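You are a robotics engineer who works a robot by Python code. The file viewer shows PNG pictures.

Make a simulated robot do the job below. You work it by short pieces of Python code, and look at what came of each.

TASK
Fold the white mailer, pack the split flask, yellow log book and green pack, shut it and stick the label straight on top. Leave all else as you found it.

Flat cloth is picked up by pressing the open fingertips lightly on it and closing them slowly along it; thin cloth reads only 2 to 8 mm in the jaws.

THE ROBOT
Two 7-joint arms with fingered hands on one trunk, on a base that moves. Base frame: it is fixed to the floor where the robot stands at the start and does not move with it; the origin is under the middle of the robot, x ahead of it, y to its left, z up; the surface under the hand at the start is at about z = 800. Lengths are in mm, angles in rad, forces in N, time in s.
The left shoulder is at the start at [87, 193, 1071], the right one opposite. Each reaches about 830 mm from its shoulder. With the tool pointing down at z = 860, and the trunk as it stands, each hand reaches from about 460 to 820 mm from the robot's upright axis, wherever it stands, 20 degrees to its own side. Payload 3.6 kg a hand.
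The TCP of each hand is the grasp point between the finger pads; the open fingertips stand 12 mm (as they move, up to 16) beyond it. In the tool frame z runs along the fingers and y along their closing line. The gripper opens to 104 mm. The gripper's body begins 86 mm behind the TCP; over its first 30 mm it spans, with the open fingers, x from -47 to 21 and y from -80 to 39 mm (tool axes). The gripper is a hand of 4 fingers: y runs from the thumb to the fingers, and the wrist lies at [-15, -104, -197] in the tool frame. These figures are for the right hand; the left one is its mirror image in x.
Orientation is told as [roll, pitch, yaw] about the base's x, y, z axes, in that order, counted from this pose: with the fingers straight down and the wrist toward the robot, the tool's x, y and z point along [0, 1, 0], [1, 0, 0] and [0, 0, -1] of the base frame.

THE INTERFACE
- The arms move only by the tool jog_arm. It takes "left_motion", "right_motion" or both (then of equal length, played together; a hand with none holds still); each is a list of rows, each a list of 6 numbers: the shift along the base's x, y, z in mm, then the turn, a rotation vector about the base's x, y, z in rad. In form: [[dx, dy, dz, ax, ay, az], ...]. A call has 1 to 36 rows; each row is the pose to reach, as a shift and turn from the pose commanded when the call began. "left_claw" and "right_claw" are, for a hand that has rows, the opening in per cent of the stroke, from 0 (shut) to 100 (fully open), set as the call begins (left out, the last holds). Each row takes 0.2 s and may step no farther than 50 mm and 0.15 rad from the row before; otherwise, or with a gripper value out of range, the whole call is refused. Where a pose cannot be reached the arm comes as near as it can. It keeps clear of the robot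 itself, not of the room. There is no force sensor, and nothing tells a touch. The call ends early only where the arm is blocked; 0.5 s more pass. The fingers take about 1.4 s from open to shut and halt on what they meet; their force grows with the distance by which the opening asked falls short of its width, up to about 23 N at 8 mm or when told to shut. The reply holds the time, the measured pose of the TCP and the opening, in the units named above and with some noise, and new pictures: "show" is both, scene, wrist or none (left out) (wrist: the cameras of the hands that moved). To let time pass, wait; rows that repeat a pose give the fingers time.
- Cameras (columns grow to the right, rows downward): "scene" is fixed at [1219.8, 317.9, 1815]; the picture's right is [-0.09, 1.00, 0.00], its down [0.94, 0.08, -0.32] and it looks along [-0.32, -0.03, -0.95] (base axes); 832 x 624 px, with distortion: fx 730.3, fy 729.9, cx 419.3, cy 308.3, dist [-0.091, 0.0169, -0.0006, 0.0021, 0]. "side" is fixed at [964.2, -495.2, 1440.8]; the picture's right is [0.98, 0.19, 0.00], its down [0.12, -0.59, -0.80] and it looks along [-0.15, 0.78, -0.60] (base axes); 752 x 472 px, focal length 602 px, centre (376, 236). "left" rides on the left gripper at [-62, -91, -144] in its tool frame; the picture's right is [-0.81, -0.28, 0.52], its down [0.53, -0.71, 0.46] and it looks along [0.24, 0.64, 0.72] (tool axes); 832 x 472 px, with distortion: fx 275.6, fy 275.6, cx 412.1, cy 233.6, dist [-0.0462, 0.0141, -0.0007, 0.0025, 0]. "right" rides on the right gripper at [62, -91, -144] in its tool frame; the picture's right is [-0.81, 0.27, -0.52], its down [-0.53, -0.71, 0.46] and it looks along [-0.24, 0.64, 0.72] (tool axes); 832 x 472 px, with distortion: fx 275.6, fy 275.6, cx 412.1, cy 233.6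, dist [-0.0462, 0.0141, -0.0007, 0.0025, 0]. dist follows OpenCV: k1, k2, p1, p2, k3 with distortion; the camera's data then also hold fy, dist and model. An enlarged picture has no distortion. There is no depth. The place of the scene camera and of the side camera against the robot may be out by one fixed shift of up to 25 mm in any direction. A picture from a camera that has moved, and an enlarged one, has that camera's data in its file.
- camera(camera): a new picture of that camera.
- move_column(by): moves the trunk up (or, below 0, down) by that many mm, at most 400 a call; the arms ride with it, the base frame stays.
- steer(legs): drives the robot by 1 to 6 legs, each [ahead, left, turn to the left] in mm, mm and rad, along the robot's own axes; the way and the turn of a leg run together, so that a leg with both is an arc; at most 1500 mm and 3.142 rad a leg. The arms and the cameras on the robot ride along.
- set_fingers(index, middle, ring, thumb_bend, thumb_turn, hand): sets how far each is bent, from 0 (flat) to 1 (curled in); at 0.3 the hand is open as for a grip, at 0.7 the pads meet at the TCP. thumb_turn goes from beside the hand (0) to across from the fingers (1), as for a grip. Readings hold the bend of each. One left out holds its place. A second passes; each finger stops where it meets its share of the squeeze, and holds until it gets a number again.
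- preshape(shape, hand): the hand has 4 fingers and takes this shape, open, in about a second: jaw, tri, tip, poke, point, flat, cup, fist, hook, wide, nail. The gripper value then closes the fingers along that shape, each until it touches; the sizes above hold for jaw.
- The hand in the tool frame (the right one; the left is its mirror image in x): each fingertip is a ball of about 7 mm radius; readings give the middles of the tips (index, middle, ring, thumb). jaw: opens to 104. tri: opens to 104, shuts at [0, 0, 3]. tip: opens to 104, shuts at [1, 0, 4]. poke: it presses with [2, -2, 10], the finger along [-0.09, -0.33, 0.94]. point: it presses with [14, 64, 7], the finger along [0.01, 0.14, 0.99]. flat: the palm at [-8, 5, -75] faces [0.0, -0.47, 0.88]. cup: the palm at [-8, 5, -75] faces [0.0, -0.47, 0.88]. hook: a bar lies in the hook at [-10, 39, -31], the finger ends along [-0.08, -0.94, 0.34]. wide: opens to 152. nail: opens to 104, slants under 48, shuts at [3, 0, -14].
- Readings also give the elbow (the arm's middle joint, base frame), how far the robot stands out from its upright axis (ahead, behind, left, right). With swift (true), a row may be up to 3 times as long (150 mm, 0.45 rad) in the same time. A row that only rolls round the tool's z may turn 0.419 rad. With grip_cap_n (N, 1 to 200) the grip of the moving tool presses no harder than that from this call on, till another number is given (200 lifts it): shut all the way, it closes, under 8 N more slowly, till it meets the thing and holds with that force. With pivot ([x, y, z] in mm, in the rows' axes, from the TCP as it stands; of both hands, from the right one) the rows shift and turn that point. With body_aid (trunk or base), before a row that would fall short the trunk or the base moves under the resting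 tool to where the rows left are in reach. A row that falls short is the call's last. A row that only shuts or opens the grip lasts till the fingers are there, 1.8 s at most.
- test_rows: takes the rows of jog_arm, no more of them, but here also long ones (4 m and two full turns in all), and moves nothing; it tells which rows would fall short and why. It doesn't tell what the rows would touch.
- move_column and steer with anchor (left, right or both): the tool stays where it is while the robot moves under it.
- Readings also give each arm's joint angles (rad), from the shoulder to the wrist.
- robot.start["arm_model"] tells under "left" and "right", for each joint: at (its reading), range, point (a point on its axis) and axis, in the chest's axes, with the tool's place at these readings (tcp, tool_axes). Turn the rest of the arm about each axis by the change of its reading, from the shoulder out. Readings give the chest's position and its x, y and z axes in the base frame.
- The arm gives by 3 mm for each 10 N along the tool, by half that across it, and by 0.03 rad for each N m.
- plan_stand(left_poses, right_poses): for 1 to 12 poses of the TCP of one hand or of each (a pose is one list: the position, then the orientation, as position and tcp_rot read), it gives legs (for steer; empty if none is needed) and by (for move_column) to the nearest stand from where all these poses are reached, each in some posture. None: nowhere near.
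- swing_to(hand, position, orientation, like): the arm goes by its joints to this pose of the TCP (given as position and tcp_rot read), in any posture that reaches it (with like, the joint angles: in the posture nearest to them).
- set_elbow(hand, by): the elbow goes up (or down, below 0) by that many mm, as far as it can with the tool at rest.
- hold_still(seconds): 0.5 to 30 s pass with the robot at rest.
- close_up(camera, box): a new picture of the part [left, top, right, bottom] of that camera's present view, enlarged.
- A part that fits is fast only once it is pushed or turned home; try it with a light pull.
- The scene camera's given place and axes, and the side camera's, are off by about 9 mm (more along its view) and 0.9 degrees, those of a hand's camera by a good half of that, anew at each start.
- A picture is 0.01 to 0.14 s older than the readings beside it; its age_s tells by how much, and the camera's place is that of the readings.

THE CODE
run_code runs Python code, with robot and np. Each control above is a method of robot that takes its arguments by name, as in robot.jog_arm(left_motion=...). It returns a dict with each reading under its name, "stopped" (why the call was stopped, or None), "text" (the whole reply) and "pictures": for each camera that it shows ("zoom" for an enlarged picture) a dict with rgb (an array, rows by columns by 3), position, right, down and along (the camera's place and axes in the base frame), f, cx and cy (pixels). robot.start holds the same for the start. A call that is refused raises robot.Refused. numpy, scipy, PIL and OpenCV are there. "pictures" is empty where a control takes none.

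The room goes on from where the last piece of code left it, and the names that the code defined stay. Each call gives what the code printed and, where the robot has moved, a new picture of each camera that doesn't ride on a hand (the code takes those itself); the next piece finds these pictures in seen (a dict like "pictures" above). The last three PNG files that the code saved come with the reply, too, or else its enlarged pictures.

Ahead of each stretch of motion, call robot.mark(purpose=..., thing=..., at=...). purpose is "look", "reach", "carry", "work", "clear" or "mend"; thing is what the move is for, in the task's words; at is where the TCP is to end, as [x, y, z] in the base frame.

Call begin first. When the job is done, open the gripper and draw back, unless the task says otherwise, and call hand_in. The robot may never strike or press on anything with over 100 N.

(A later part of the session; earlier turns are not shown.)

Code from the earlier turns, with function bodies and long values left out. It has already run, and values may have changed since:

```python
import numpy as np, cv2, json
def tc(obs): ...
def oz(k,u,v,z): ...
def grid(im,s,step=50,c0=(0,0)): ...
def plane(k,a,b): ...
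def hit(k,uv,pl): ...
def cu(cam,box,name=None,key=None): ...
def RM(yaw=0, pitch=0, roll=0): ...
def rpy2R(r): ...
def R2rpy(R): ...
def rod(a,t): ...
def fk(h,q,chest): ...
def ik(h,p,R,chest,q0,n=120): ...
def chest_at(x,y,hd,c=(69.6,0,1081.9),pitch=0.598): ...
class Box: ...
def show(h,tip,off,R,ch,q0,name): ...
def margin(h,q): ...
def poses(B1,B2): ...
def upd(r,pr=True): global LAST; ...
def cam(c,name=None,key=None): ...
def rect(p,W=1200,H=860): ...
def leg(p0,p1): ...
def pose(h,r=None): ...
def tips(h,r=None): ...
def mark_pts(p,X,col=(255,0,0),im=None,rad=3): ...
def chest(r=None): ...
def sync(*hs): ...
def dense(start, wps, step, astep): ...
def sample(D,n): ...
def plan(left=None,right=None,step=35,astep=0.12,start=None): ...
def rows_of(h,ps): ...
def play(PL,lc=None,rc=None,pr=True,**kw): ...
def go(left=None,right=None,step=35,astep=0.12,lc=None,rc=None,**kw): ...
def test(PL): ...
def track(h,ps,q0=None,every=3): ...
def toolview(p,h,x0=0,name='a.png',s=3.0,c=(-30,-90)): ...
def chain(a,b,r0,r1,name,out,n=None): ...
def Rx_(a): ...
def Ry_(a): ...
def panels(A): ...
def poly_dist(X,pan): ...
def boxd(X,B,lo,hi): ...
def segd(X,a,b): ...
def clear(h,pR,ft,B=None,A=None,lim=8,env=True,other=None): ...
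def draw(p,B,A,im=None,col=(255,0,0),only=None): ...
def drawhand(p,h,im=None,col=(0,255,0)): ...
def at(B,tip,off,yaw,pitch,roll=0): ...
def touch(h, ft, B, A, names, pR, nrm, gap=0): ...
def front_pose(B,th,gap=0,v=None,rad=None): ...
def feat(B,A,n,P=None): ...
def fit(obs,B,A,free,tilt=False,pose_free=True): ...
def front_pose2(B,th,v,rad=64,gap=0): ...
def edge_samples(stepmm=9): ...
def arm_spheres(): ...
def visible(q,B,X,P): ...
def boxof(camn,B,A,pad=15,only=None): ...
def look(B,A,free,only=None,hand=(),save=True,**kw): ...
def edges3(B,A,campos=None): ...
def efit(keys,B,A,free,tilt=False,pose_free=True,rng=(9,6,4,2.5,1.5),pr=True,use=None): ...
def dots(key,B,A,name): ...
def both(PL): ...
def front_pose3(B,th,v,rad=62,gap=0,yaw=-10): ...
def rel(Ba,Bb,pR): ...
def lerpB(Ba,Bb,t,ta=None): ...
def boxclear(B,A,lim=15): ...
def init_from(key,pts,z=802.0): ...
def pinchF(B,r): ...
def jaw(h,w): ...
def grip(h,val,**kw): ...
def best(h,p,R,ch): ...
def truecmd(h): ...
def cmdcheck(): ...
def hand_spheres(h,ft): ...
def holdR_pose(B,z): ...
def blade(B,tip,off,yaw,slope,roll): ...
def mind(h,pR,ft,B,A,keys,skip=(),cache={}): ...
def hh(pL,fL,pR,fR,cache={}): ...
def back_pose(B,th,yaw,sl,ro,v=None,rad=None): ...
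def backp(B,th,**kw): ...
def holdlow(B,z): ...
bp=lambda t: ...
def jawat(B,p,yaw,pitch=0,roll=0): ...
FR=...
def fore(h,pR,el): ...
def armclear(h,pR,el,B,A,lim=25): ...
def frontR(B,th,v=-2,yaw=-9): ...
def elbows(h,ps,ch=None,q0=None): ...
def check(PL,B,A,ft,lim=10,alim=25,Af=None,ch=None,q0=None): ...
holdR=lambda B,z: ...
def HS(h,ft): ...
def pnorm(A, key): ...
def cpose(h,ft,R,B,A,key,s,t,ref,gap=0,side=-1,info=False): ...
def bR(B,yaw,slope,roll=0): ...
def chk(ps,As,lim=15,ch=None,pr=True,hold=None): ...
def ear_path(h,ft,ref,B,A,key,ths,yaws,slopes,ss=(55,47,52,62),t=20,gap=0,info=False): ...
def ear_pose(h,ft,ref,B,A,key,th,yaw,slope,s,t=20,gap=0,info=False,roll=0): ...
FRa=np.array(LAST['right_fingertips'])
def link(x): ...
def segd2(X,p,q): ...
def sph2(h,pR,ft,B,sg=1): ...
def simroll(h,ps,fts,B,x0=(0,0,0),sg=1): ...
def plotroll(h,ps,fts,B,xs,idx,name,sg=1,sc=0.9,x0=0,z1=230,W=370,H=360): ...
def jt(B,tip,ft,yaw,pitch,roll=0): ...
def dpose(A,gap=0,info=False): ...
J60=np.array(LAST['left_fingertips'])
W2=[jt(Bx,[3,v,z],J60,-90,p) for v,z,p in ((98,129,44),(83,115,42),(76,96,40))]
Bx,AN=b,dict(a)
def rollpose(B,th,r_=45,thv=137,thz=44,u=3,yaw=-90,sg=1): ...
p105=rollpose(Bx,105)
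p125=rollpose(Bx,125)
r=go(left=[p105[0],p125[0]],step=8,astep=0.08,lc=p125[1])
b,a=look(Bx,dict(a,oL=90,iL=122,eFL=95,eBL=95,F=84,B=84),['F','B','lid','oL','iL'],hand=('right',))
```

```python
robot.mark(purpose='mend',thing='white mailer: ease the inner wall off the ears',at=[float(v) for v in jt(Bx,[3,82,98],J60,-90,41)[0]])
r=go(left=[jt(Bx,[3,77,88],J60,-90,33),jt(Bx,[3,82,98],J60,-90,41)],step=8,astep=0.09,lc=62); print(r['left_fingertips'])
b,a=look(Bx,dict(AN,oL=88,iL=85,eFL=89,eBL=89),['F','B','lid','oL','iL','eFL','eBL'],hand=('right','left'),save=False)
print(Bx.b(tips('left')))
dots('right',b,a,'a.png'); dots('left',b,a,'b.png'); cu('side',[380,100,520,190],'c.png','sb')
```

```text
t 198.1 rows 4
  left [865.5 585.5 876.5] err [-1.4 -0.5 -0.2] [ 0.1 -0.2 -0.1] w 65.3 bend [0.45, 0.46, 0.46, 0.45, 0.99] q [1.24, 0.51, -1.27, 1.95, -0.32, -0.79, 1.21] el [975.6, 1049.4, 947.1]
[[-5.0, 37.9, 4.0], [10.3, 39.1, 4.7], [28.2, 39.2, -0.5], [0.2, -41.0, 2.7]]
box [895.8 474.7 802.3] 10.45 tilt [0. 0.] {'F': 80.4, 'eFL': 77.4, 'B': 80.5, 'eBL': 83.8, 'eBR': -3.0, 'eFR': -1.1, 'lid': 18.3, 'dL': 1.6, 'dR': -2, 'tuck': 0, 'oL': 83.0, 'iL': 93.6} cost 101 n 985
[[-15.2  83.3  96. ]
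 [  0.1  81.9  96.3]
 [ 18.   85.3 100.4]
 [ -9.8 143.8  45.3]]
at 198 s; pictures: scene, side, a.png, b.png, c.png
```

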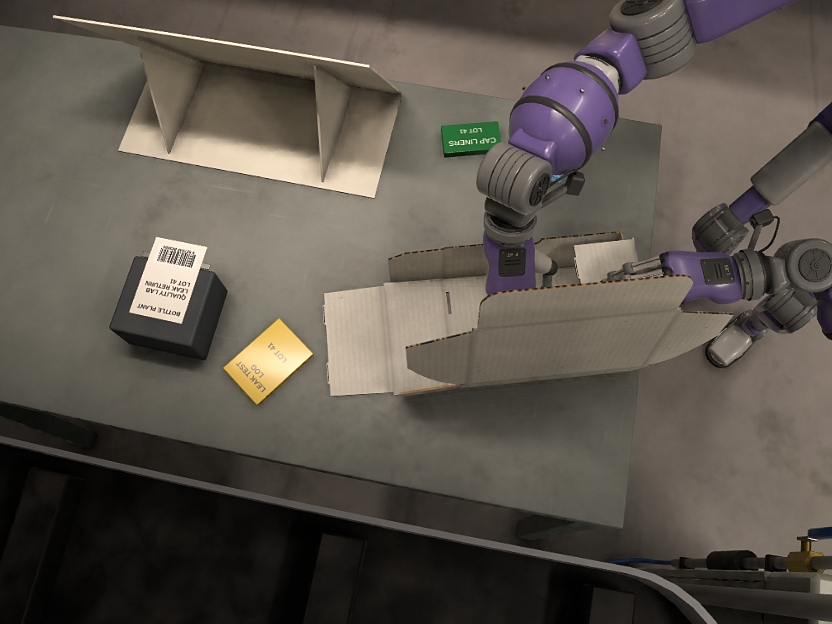

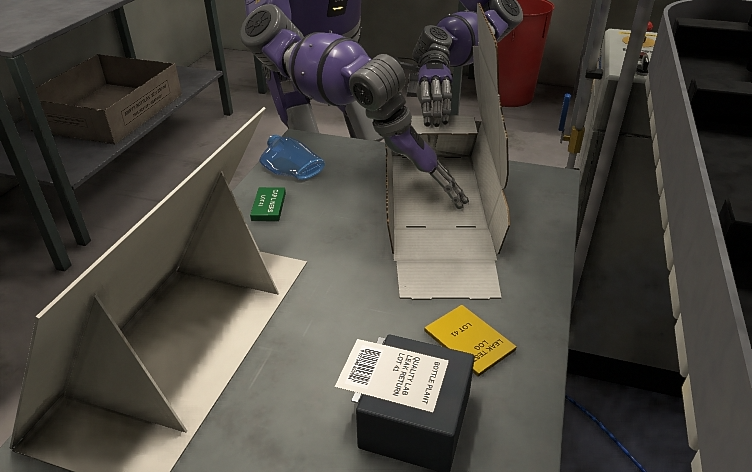

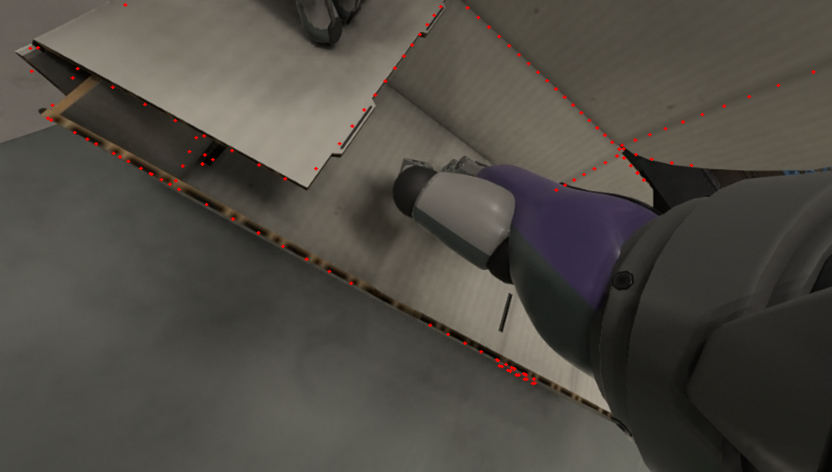

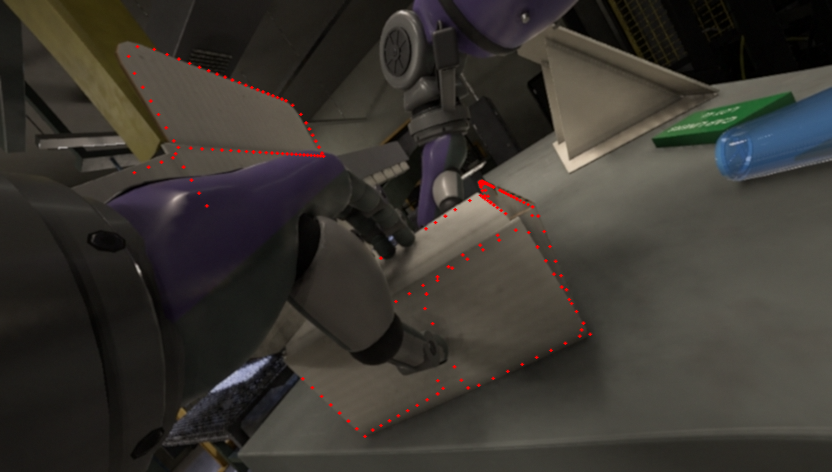

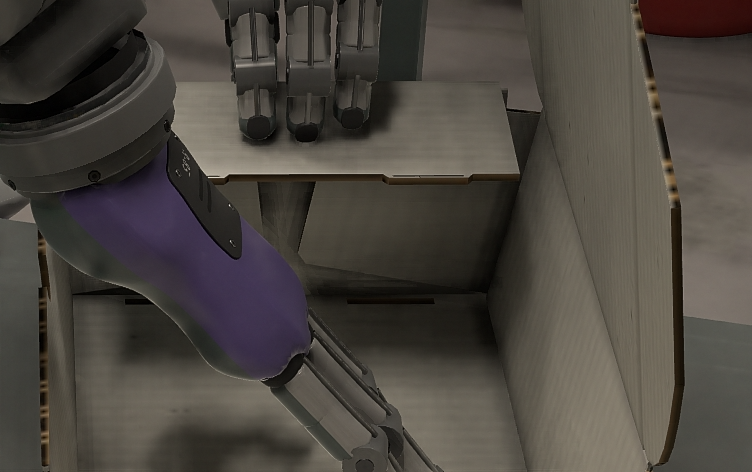

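```python
Bx,AN=b,dict(a,eFL=87,eBL=86)
JR70=jaw('right',73)
Rt=RM(Bx.hd-12,48)
def tk(A,gap=0,info=False):
    o,d,e,_=panels(A)['tuck']; n=pnorm(A,'tuck'); p=o+d*54+e*(-15)-n*(8.7+gap)
    return (Bx.w(*p)-Rt@JR70[1],Rt)
T0=tk(AN,16); T1=tk(AN,0); T2=tk(dict(AN,B=90,lid=19),0); print(Bx.b(T0[0]+Rt@JR70[1]),Bx.b(T2[0]+Rt@JR70[1]))
for A_,p in ((AN,T0),(AN,T1),(dict(AN,B=90,lid=19),T2)): print(clear('right',p,JR70,Bx,A_,lim=12,other=(pose('left'),J60)))
lift=[blade(Bx,[42,-48,25],FR[1],0,55,0),blade(Bx,[10,-45,135],FR[1],-3,45,0)]
EL=check(plan(right=lift,step=15),Bx,AN,{'left':J60,'right':FRa},lim=10)
way=[at(Bx,[-15,-30,260],JR70[1],-10,30),at(Bx,[15,-20,340],JR70[1],-12,46),at(Bx,[75,-15,340],JR70[1],-12,48),T0]
PL=plan(right=way,step=15,start={'right':lift[-1]}); EL=check(PL,Bx,AN,{'left':J60,'right':JR70},lim=14); print(EL['right'][-1])
EL=check(PL,Bx,AN,{'left':J60,'right':FRa},lim=10)
test(plan(right=lift+way+[T2]))
```

```text
[ 86.2 -15.  294.1] [ 19.9 -15.  285.2]
tuck:ring2 3
tuck:ring2 -9
tuck:ring2 -5
0 R base:middle_tip 3; table:middle_tip 6  
18 R tuck:ring_tip 12  
19 R tuck:ring3 9  
20 R tuck:ring2 3  
(array([525. , 609.6, 970.5]), array([ 1.3,  0.4, -0.3,  1.6,  1.3, -0.8, -0.5]), np.float64(0.00029352632568047993))
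20 R tuck:thumb3 5  
every row is in reach
right fingertips at the last pose, as now bent (base frame): [[932.0, 486.0, 1147.0], [941.0, 463.0, 1159.0], [932.0, 441.0, 1150.0], [879.0, 514.0, 1121.0]]
at 198 s; pictures: scene, side
```

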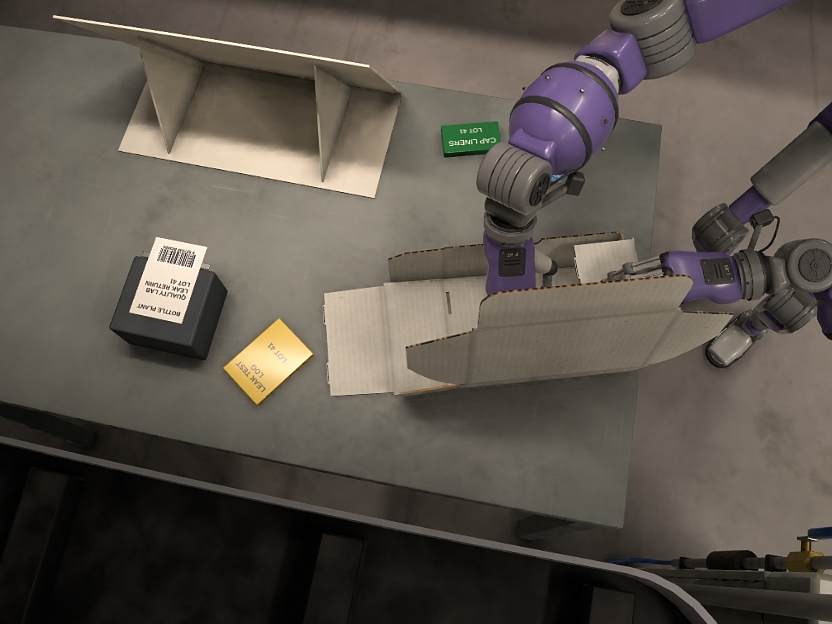

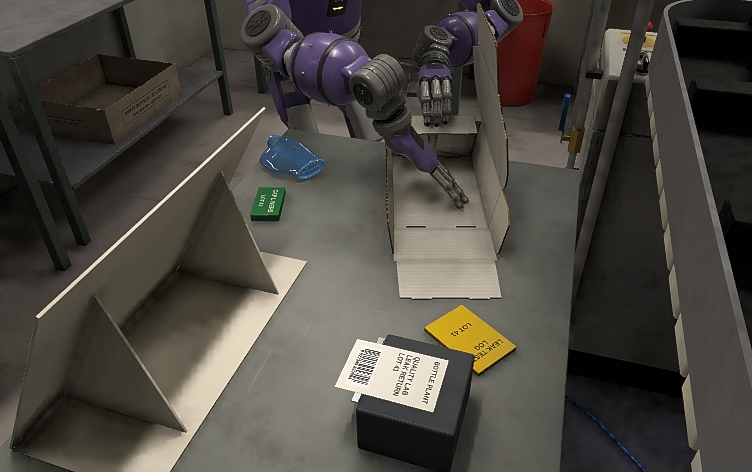

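```python
Rt=RM(Bx.hd-8,30)
def tk(A,gap=0):
    o,d,e,_=panels(A)['tuck']; n=pnorm(A,'tuck'); p=o+d*60+e*(-15)-n*(9.5+gap)
    return (Bx.w(*p)-Rt@JR70[1],Rt)
T0=tk(AN,14); T1=tk(AN,0); T2=tk(dict(AN,B=90,lid=19),0); print(Bx.b(T0[0]+Rt@JR70[1]),Bx.b(T2[0]+Rt@JR70[1]))
for A_,p in ((AN,T0),(AN,T1),(dict(AN,B=90,lid=19),T2)): print(clear('right',p,JR70,Bx,A_,lim=12,other=(pose('left'),J60)))
way=[at(Bx,[-15,-30,260],JR70[1],-8,22),at(Bx,[15,-20,338],JR70[1],-8,30),at(Bx,[78,-15,338],JR70[1],-8,30),T0]
PL=plan(right=way,step=15,start={'right':lift[-1]}); EL=check(PL,Bx,AN,{'left':J60,'right':JR70},lim=12); print(EL['right'][-1])
r_=test(plan(right=lift+way+[T2]))
if 'every row' in r_['text']:
    robot.mark(purpose='reach',thing='white mailer: top edge of the lid',at=[float(v) for v in T0[0]])
    r=go(right=[(*lift[0],14),lift[1]],step=40,pr=False)
    r=go(right=way[:3]+[(*T0,18)],step=36,rc=73); print(r['right_fingertips'])
    b,a=look(Bx,AN,['F','B','lid','oL','iL','tuck'],hand=('left',))
```

```text
[ 84.  -15.  299.9] [ 18.7 -15.  291.2]

tuck:ring_tip -2 (ring2 1)
tuck:ring_tip -1
(array([ 544.6,  576.3, 1037.4]), array([ 1.6,  0.4, -0.4,  1.4,  1.3, -1.2, -0.4]), np.float64(0.0002185678898851297))
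every row is in reach
right fingertips at the last pose, as now bent (base frame): [[947.0, 487.0, 1146.0], [960.0, 465.0, 1154.0], [951.0, 442.0, 1148.0], [887.0, 512.0, 1138.0]]
t 202.5 rows 11
  right [ 940.9  485.2 1085.8] err [0.1 0.8 1.5] [ 0.3 -0.  -0. ] w 74.3 bend [0.41, 0.41, 0.41, 0.42, 0.99] q [1.58, 0.47, -0.48, 1.44, 1.3, -1.14, -0.37] el [540.1, 570.7, 1043.8]
[[5.1, 46.1, 4.3], [-11.7, 44.9, 3.2], [-28.6, 45.2, 0.2], [0.0, -46.3, 3.5]]
box [895.3 474.5 802.3] 10.44 tilt [0. 0.] {'F': 78.9, 'eFL': 87, 'B': 80.6, 'eBL': 86, 'eBR': -3.0, 'eFR': -1.1, 'lid': 17.8, 'dL': 1.6, 'dR': -2, 'tuck': -0.6, 'oL': 84.0, 'iL': 92.3} cost 106 n 883
at 203 s; pictures: scene, side, a.png, b.png, c.png
```

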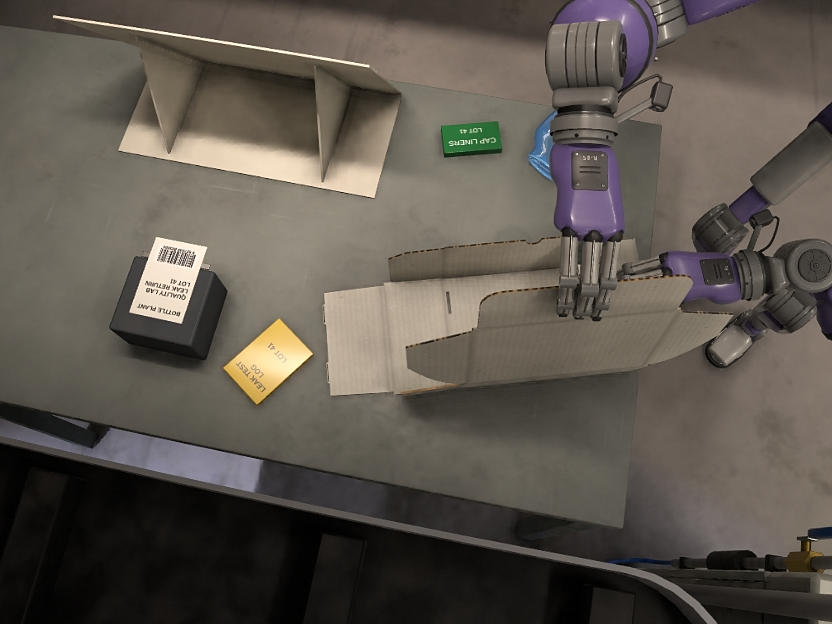

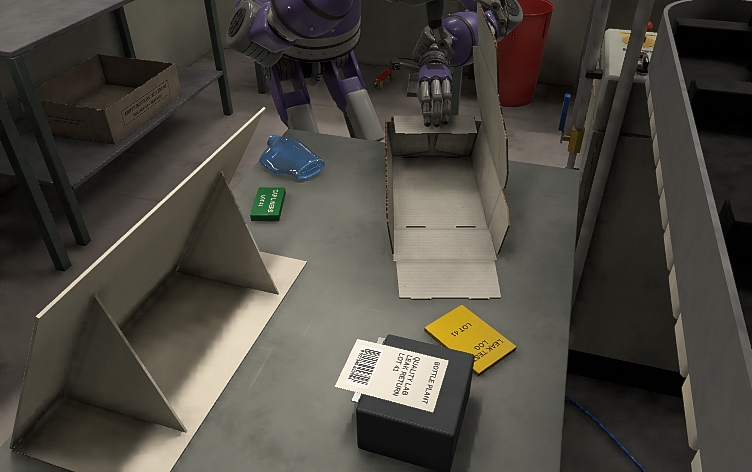

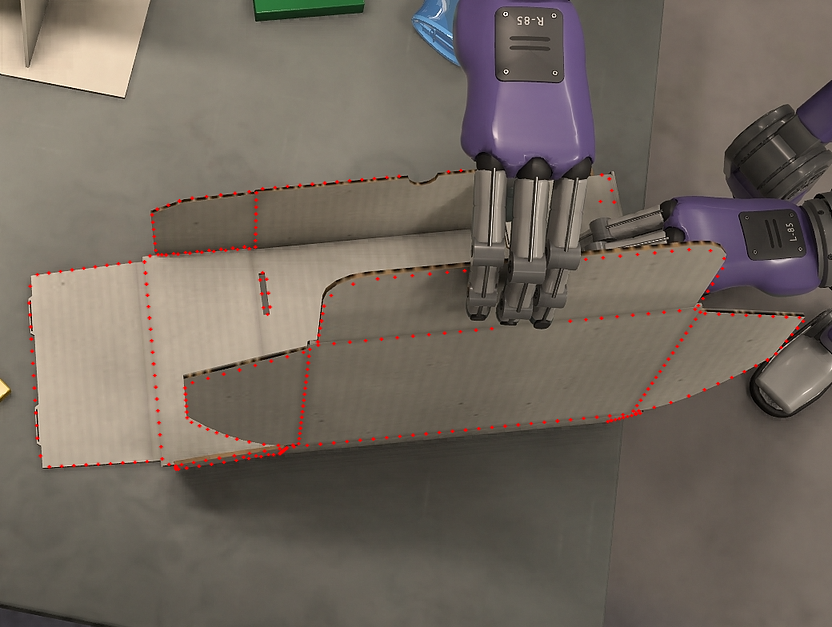

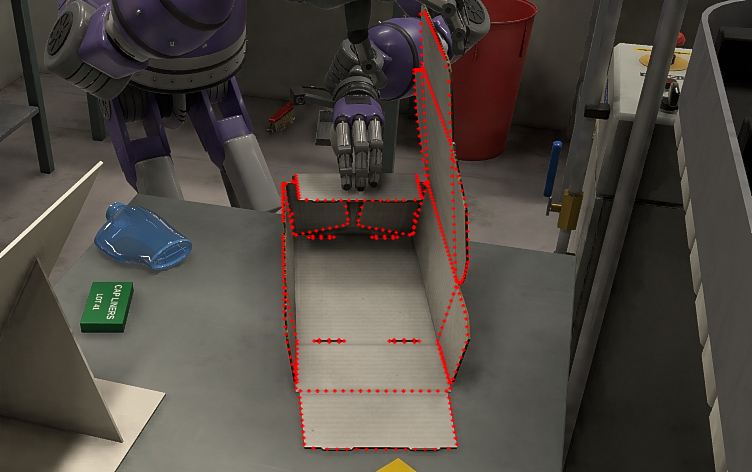

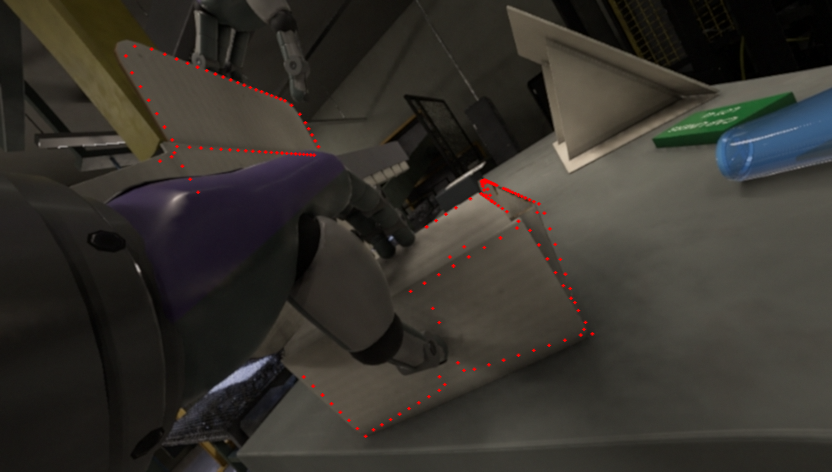

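```python
Tm=tk(dict(AN,B=85.5,lid=18.5),0)
robot.mark(purpose='work',thing='white mailer: square the back wall by its lid',at=[float(v) for v in T2[0]])
r=go(right=[(*T1,9),(*Tm,9),(*T2,7)])
b,a=look(Bx,dict(a,B=89,lid=19,tuck=2),['F','B','lid','oL','iL','tuck','eBL'],hand=('left',))
```

```text
t 204.8 rows 9
  right [ 878.4  471.3 1075.6] err [ 1.9 -1.3 -0. ] [ 0.3 -0.  -0. ] w 74.3 bend [0.41, 0.41, 0.41, 0.42, 0.99] q [1.48, 0.63, -0.41, 1.56, 1.41, -1.16, -0.4] el [483.9, 567.6, 1029.0]
box [895.2 474.4 802.3] 10.49 tilt [0. 0.] {'F': 78.9, 'eFL': 87, 'B': 89.1, 'eBL': 94.4, 'eBR': -3.0, 'eFR': -1.1, 'lid': 20.1, 'dL': 1.6, 'dR': -2, 'tuck': 0.1, 'oL': 85.4, 'iL': 90.0} cost 104 n 895
at 205 s; pictures: scene, side, a.png, b.png, c.png
```

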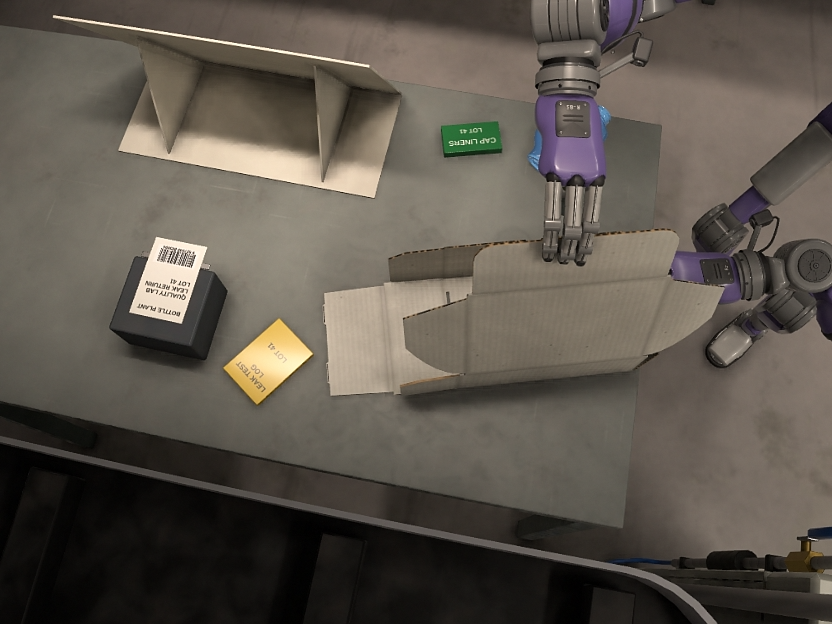

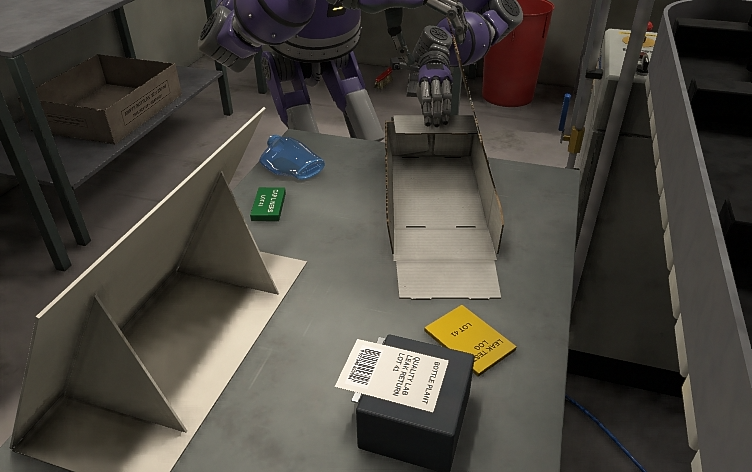

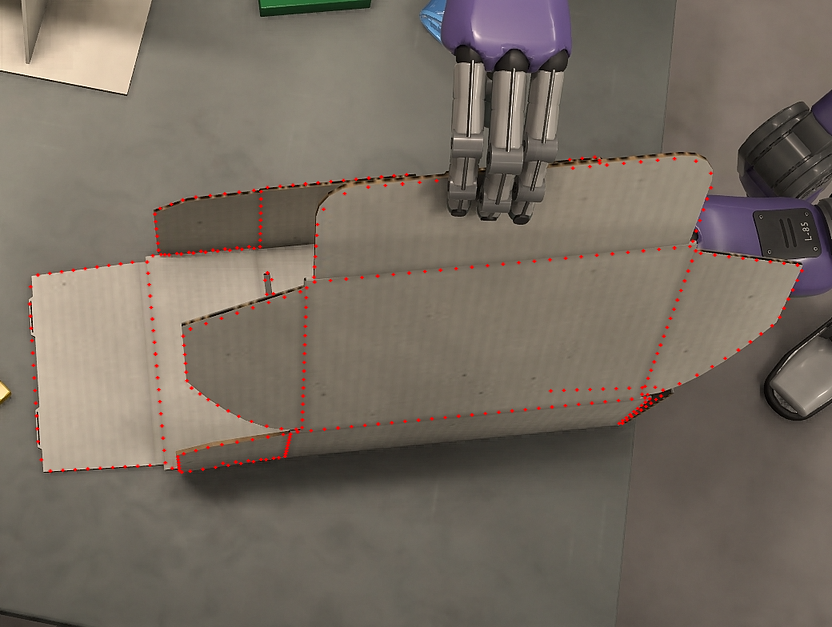

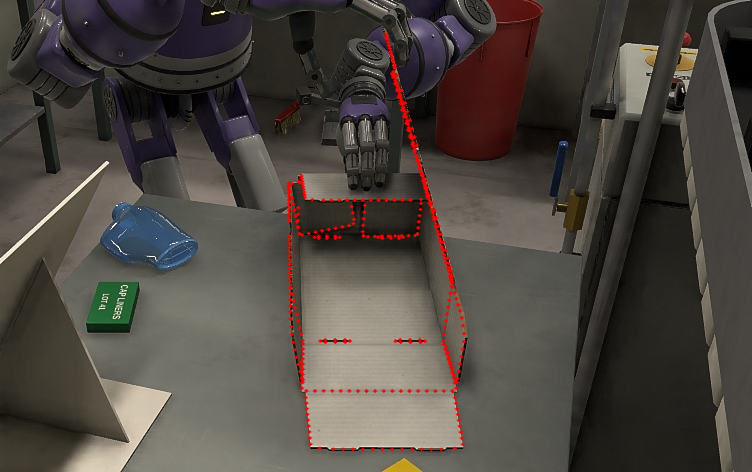

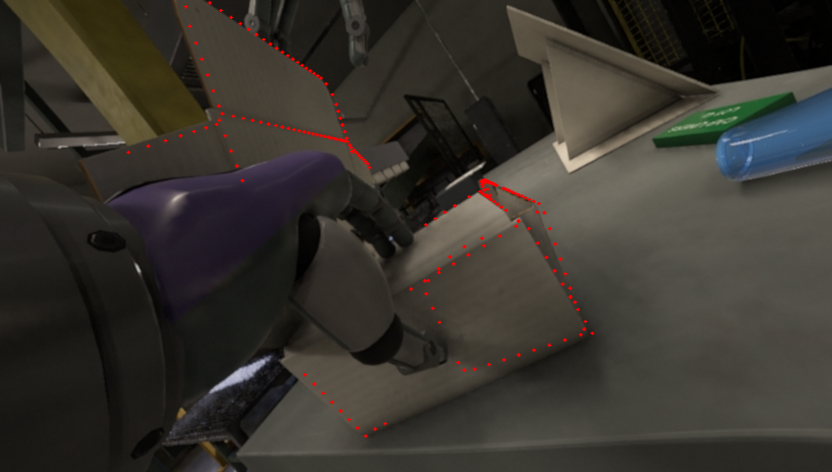

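```python
Bx,AN=b,dict(a,eBL=87)
JR55=jaw('right',57)
Rf=RM(Bx.hd-8,42)
def fp(F_,gap=0,info=False): return cpose('right',JR55,Rf,Bx,dict(AN,F=F_),'F',60,62,JR55[1],gap=gap,info=info)
F0=fp(79,8,True); F1=fp(79,0,True); F2=fp(89.5,0,True)
for A_,p in ((AN,F0),(dict(AN,F=89.5),F2)): print(clear('right',p,JR55,Bx,A_,lim=15,other=(pose('left'),J60)))
rel_=[(*tk(dict(AN,B=85.5,lid=19),0),4.5),(*tk(dict(AN,B=84,lid=19),6),8),at(Bx,[55,-15,342],JR70[1],-8,30)]
way=[at(Bx,[-25,-5,338],JR55[1],-8,34),at(Bx,[-75,20,270],JR55[1],-8,38),at(Bx,[-122,55,120],JR55[1],-8,42),F0]
PL=plan(right=way,step=15,start={'right':rel_[-1]}); EL=check(PL,Bx,AN,{'left':J60,'right':JR55},lim=14); print(EL['right'][-1])
r_=test(plan(right=rel_+way+[F2]))
# end of the roll, with the hand leaned away from the lid's flap
def rollpose(B,th,r_=45,thv=137,thz=44,u=3,yaw=-90,sg=1,lean=0):
    bb=np.radians(th/2); H=np.array([126-6.7*np.sin(bb),81.5+6.7*np.cos(bb)]); t=np.radians(th)
    d=np.array([-np.sin(t),np.cos(t)]); n=np.array([np.cos(t),np.sin(t)])
    f=H+r_*d+8.7*n; T=np.array([thv,thz]); e=f-T; dist=np.linalg.norm(e); w=dist-15.5
    pitch=np.degrees(np.arctan2(e[1],-e[0]))+np.degrees(np.arctan2(1.5,dist)); J=jaw('left' if sg>0 else 'right',w)
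    return at(B,[u,sg*f[0],f[1]],J[1],yaw*sg,pitch,lean),w/104*100,pitch,f,J
for lean in (-15,15):
  for th,thz in ((125,40),(150,34),(170,30),(180,30)):
    p,c,pi,f,J=rollpose(Bx,th,thz=thz,u=0,lean=lean); print(lean,th,round(c),round(pi),f,clear('left',p,J,Bx,dict(AN,oL=90,iL=th,eFL=90,eBL=90,F=90,B=89),lim=14,env=False,other=(F2,JR55)))
```

```text
F 79 x 23 middle2 s,t 77.0 62.0 ref [-115.   62.   53.]
    F 79 x 15 middle2 s,t 77.0 62.0 ref [-107.1   62.    54.5]
    F 89.5 x 12 middle2 s,t 78.0 62.0 ref [-93.3  62.   58.4]
F:middle2 8; table:thumb_tip 2; flask:thumb2 -13
F:middle2 -0; iL:middle2 11; table:thumb_tip 8; flask:thumb1 1
23 R flask:thumb3 8  
24 R F:index_tip 11; flask:thumb2 -1  
25 R F:middle2 9; flask:thumb2 -9  
26 R F:middle2 8; table:thumb_tip 2; flask:thumb2 -13 ARM flask 23 
(array([352.9, 726.4, 890.3]), array([ 0.5,  0.6,  0.1,  1.7,  1.8, -1. , -1.2]), np.float64(0.00030567527944803024))
every row is in reach
right fingertips at the last pose, as now bent (base frame): [[799.0, 535.0, 868.0], [799.0, 518.0, 869.0], [797.0, 501.0, 871.0], [731.0, 527.0, 808.0]]
-15 125 47 25 [78.2 65.9] eFL:thumb_tip 5; lid:palm 14; dL:flange 5; oL:thumb_tip 2; iL:ring_tip -0
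-15 150 33 19 [89.5 48.6] eFL:thumb_tip 5; dL:flange -3; oL:thumb_tip 2; iL:ring_tip -0
-15 170 19 18 [102.9  39.3] eFL:thumb_tip 5; eBL:ring_tip 11; dL:flange 1; oL:thumb_tip 2; bL:ring1 8; iL:ring_tip -0
-15 180 11 17 [110.6  36.5] eFL:index_tip 3; eBL:ring_tip 3; dL:flange 3; oL:thumb_tip 2; bL:ring1 4; iL:ring_tip -0
15 125 47 25 [78.2 65.9] eFL:thumb_tip 5; eBL:thumb_tip 8; oL:thumb_tip 2; iL:index_tip -3
15 150 33 19 [89.5 48.6] eFL:thumb_tip 5; eBL:thumb_tip 9; oL:thumb_tip 2; iL:index_tip -2
15 170 19 18 [102.9  39.3] eFL:thumb_tip 5; eBL:thumb_tip 10; oL:thumb_tip 2; bL:index1 7; iL:index_tip -1
15 180 11 17 [110.6  36.5] eFL:index_tip 3; eBL:ring_tip 3; oL:thumb_tip 2; bL:index1 2; iL:ring_tip -0 (index1 2)
at 205 s; pictures: scene, side
```

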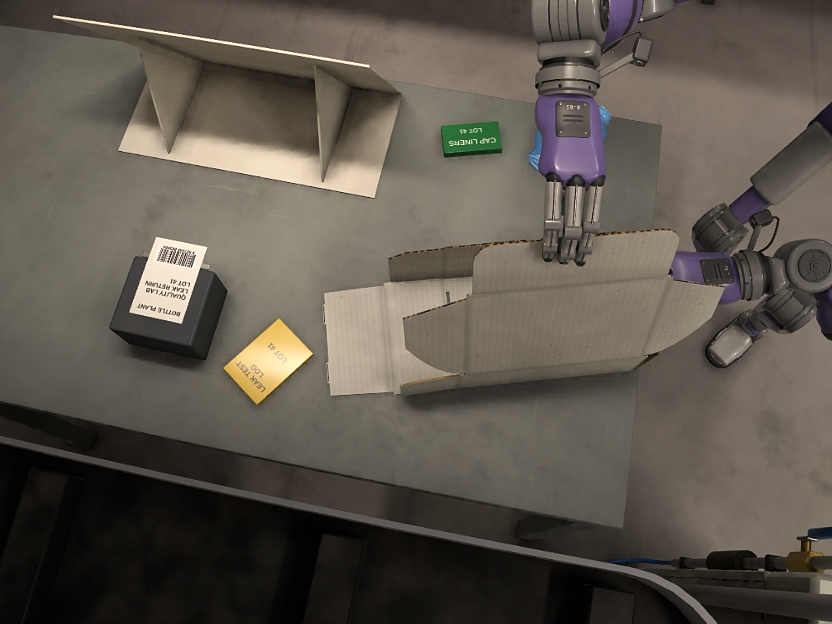

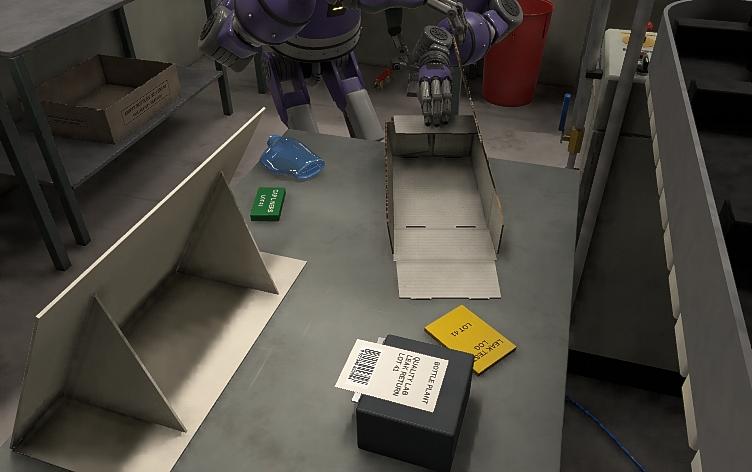

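```python
JR30=jaw('right',31)
Rf=RM(Bx.hd-8,22)
def fp(F_,gap=0,info=False): return cpose('right',JR30,Rf,Bx,dict(AN,F=F_),'F',64,60,JR30[1],gap=gap,info=info)
F0=fp(79,8,True); F1=fp(79,0,True); F2=fp(89.5,0,True)
for A_,p in ((AN,F0),(dict(AN,F=89.5),F2)): print(clear('right',p,JR30,Bx,A_,lim=20,other=(pose('left'),J60)))
way=[at(Bx,[-35,-5,330],JR30[1],-8,30),at(Bx,[-95,20,250],JR30[1],-8,26),at(Bx,[-135,55,120],JR30[1],-8,22),F0]
PL=plan(right=way,step=15,start={'right':rel_[-1]}); EL=check(PL,Bx,AN,{'left':J60,'right':JR30},lim=14); print(EL['right'][-1]); EL=check(PL,Bx,AN,{'left':J60,'right':JR70},lim=10)
r_=test(plan(right=rel_+way+[F2]))
for th,thz in ((125,42),(150,38),(170,35),(180,34.5)):
    p,c,pi,f,J=rollpose(Bx,th,thz=thz,u=0,lean=16); print(th,round(c),round(pi),f,clear('left',p,J,Bx,dict(AN,oL=90,iL=th,eFL=90,eBL=90,F=90,B=89),lim=14,env=False),round(hh(p,J,F2,JR30)))
```

```text
F 79 x 32 middle2 s,t 85.0 59.0 ref [-124.7   60.    55.2]
    F 79 x 24 middle2 s,t 85.0 59.0 ref [-116.8   60.    56.7]
    F 89.5 x 20 middle2 s,t 79.0 59.0 ref [-101.4   60.    62.3]
F:middle2 8; flask:thumb3 8
F:middle2 -0; iL:middle2 6
0 R tuck:thumb_tip 13  
24 R F:middle2 11  
25 R F:middle2 8; flask:thumb3 8  
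(array([329.7, 655.4, 951.6]), array([ 0.7,  0.8, -0.2,  1.9,  1.5, -0.9, -0.7]), np.float64(0.00031446326063438014))
23 R F:index_tip 8  
24 R F:index_tip 0; flask:thumb_tip -1  
25 R F:middle2 -7; flask:thumb3 -4  
every row is in reach
right fingertips at the last pose, as now bent (base frame): [[805.0, 533.0, 874.0], [805.0, 516.0, 875.0], [805.0, 499.0, 878.0], [721.0, 523.0, 841.0]]
125 46 23 [78.2 65.9] eFL:thumb_tip 5; eBL:thumb_tip 8; oL:thumb_tip 2; iL:index_tip -3 46
150 32 14 [89.5 48.6] eFL:thumb_tip 5; eBL:thumb_tip 10; oL:thumb_tip 2; iL:index_tip -2 42
170 18 10 [102.9  39.3] eFL:thumb_tip 5; eBL:thumb_tip 11; oL:thumb_tip 2; bL:index1 14; iL:index_tip -1 41
180 11 8 [110.6  36.5] eFL:index_tip 3; eBL:ring_tip 4; oL:thumb_tip 2; bL:index1 10; iL:index_tip 0 41
at 205 s; pictures: scene, side
```

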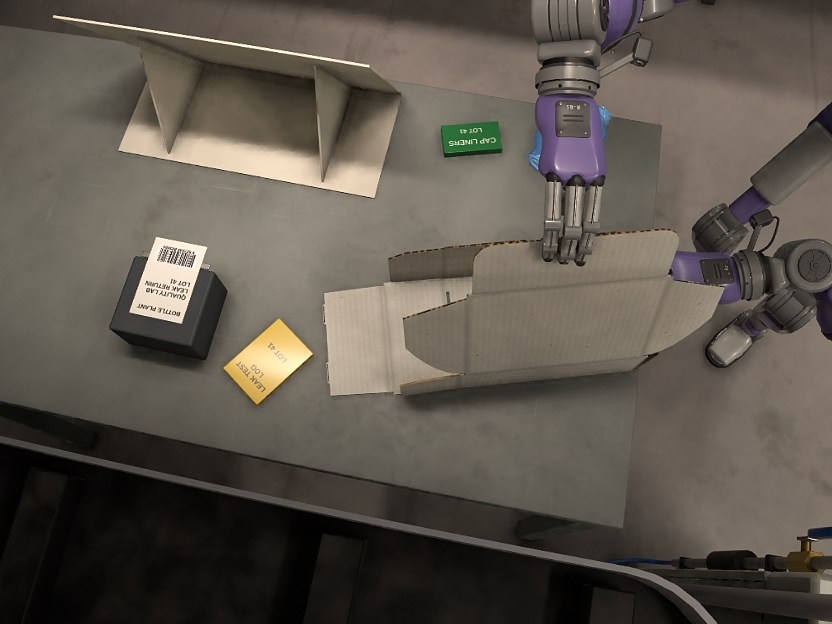

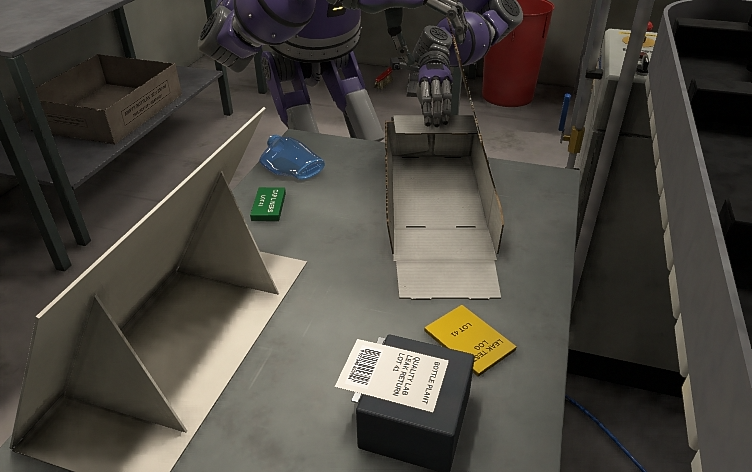

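```python
robot.mark(purpose='reach',thing='white mailer: brace the front wall',at=[float(v) for v in F0[0]])
r=go(right=rel_+[at(Bx,[-25,-8,338],JR70[1],-8,30)],step=32,pr=False)
r=go(right=way[1:3]+[(*F0,20)],step=42,rc=31); print(r['right_fingertips'])
b,a=look(Bx,dict(AN,B=87),['F','B','lid','oL','iL','tuck'],hand=('left',))
```

```text
t 209.8 rows 9
  right [740.8 520.9 852.7] err [ 2.1  0.2 -0.5] [ 0.  -0.1 -0.1] w 31.7 bend [0.58, 0.58, 0.58, 0.58, 1.0] q [0.67, 0.84, -0.17, 1.87, 1.47, -0.93, -0.68] el [331.5, 655.4, 951.0]
[[6.1, 22.8, 4.2], [-10.8, 22.6, 4.4], [-28.1, 24.3, 0.8], [-0.6, -24.2, 2.5]]
box [895.6 474.3 802.3] 10.39 tilt [0. 0.] {'F': 78.7, 'eFL': 87, 'B': 88.6, 'eBL': 87, 'eBR': -3.0, 'eFR': -1.1, 'lid': 20.6, 'dL': 1.6, 'dR': -2, 'tuck': -1.7, 'oL': 89.1, 'iL': 84.6} cost 107 n 948
at 210 s; pictures: scene, side, a.png, b.png, c.png
```

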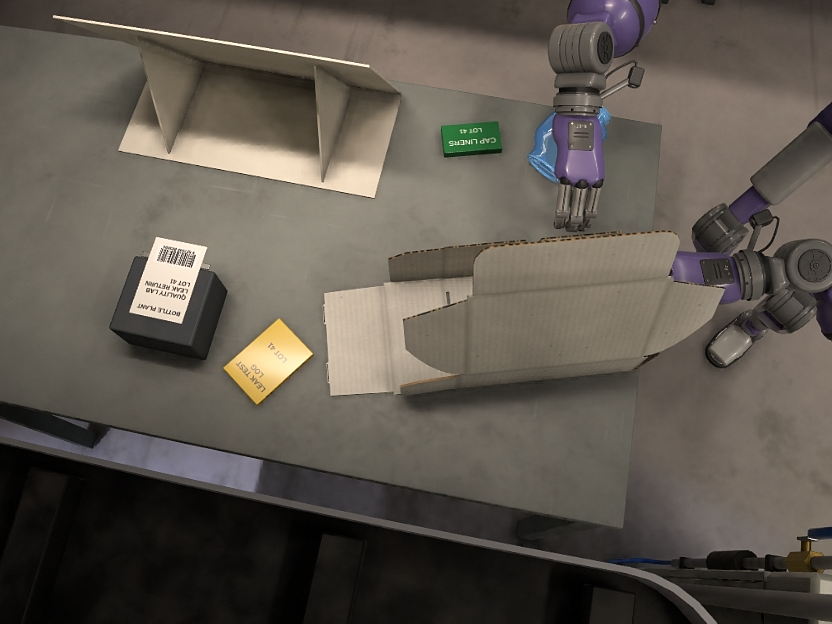

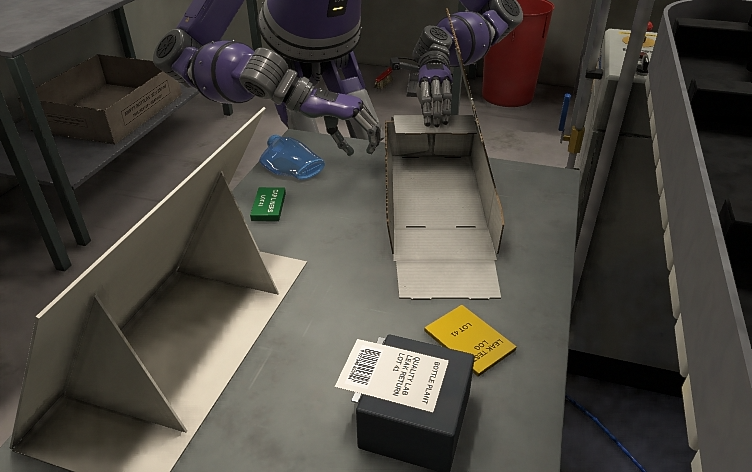

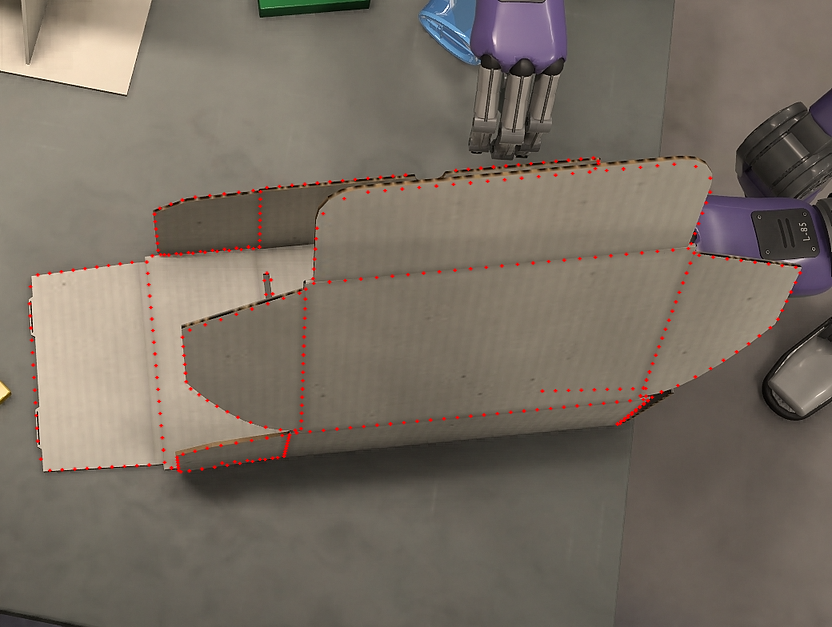

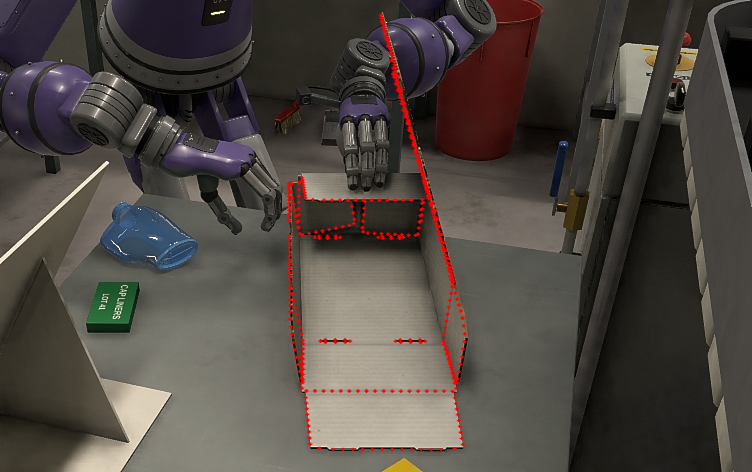

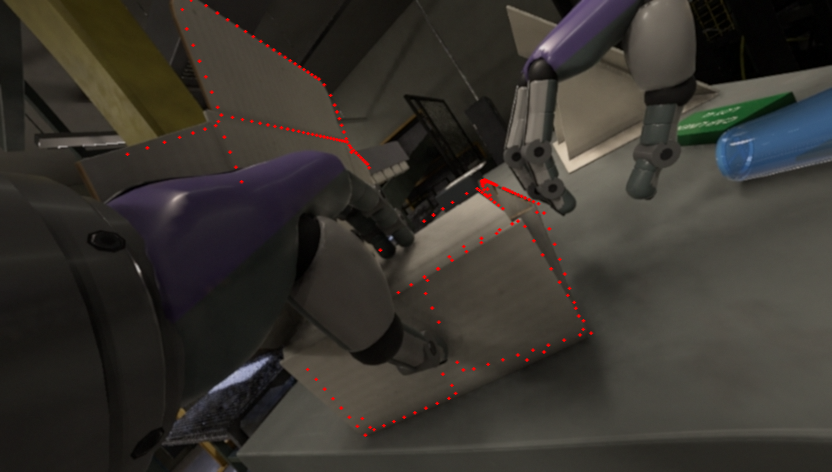

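```python
Bx,AN=b,dict(a,oL=84.5,iL=92,tuck=0)
F1=fp(79); F2=fp(89.5)
robot.mark(purpose='work',thing='white mailer: square the front wall',at=[float(v) for v in F2[0]])
r=go(right=[(*F1,6),(*F2,4)])
b,a=look(Bx,dict(AN,F=88),['F','B','lid','oL','iL'],hand=('left','right'),save=False)
dots('A',b,a,'a.png'); dots('B',b,a,'b.png'); dots('left',b,a,'c.png')
```

```text
t 211.4 rows 6
  right [762.2 523.5 859.7] err [ 0.2 -1.5 -0.7] [-0.   0.1 -0. ] w 31.7 bend [0.58, 0.58, 0.58, 0.58, 1.0] q [0.74, 0.81, -0.22, 1.87, 1.4, -0.94, -0.61] el [346.0, 650.4, 948.1]
box [896.  474.  802.3] 10.44 tilt [0. 0.] {'F': 86.6, 'eFL': 87, 'B': 88.2, 'eBL': 87, 'eBR': -3.0, 'eFR': -1.1, 'lid': 20.1, 'dL': 1.6, 'dR': -2, 'tuck': 0, 'oL': 81.3, 'iL': 95.0} cost 136 n 1045
at 211 s; pictures: scene, side, a.png, b.png, c.png
```

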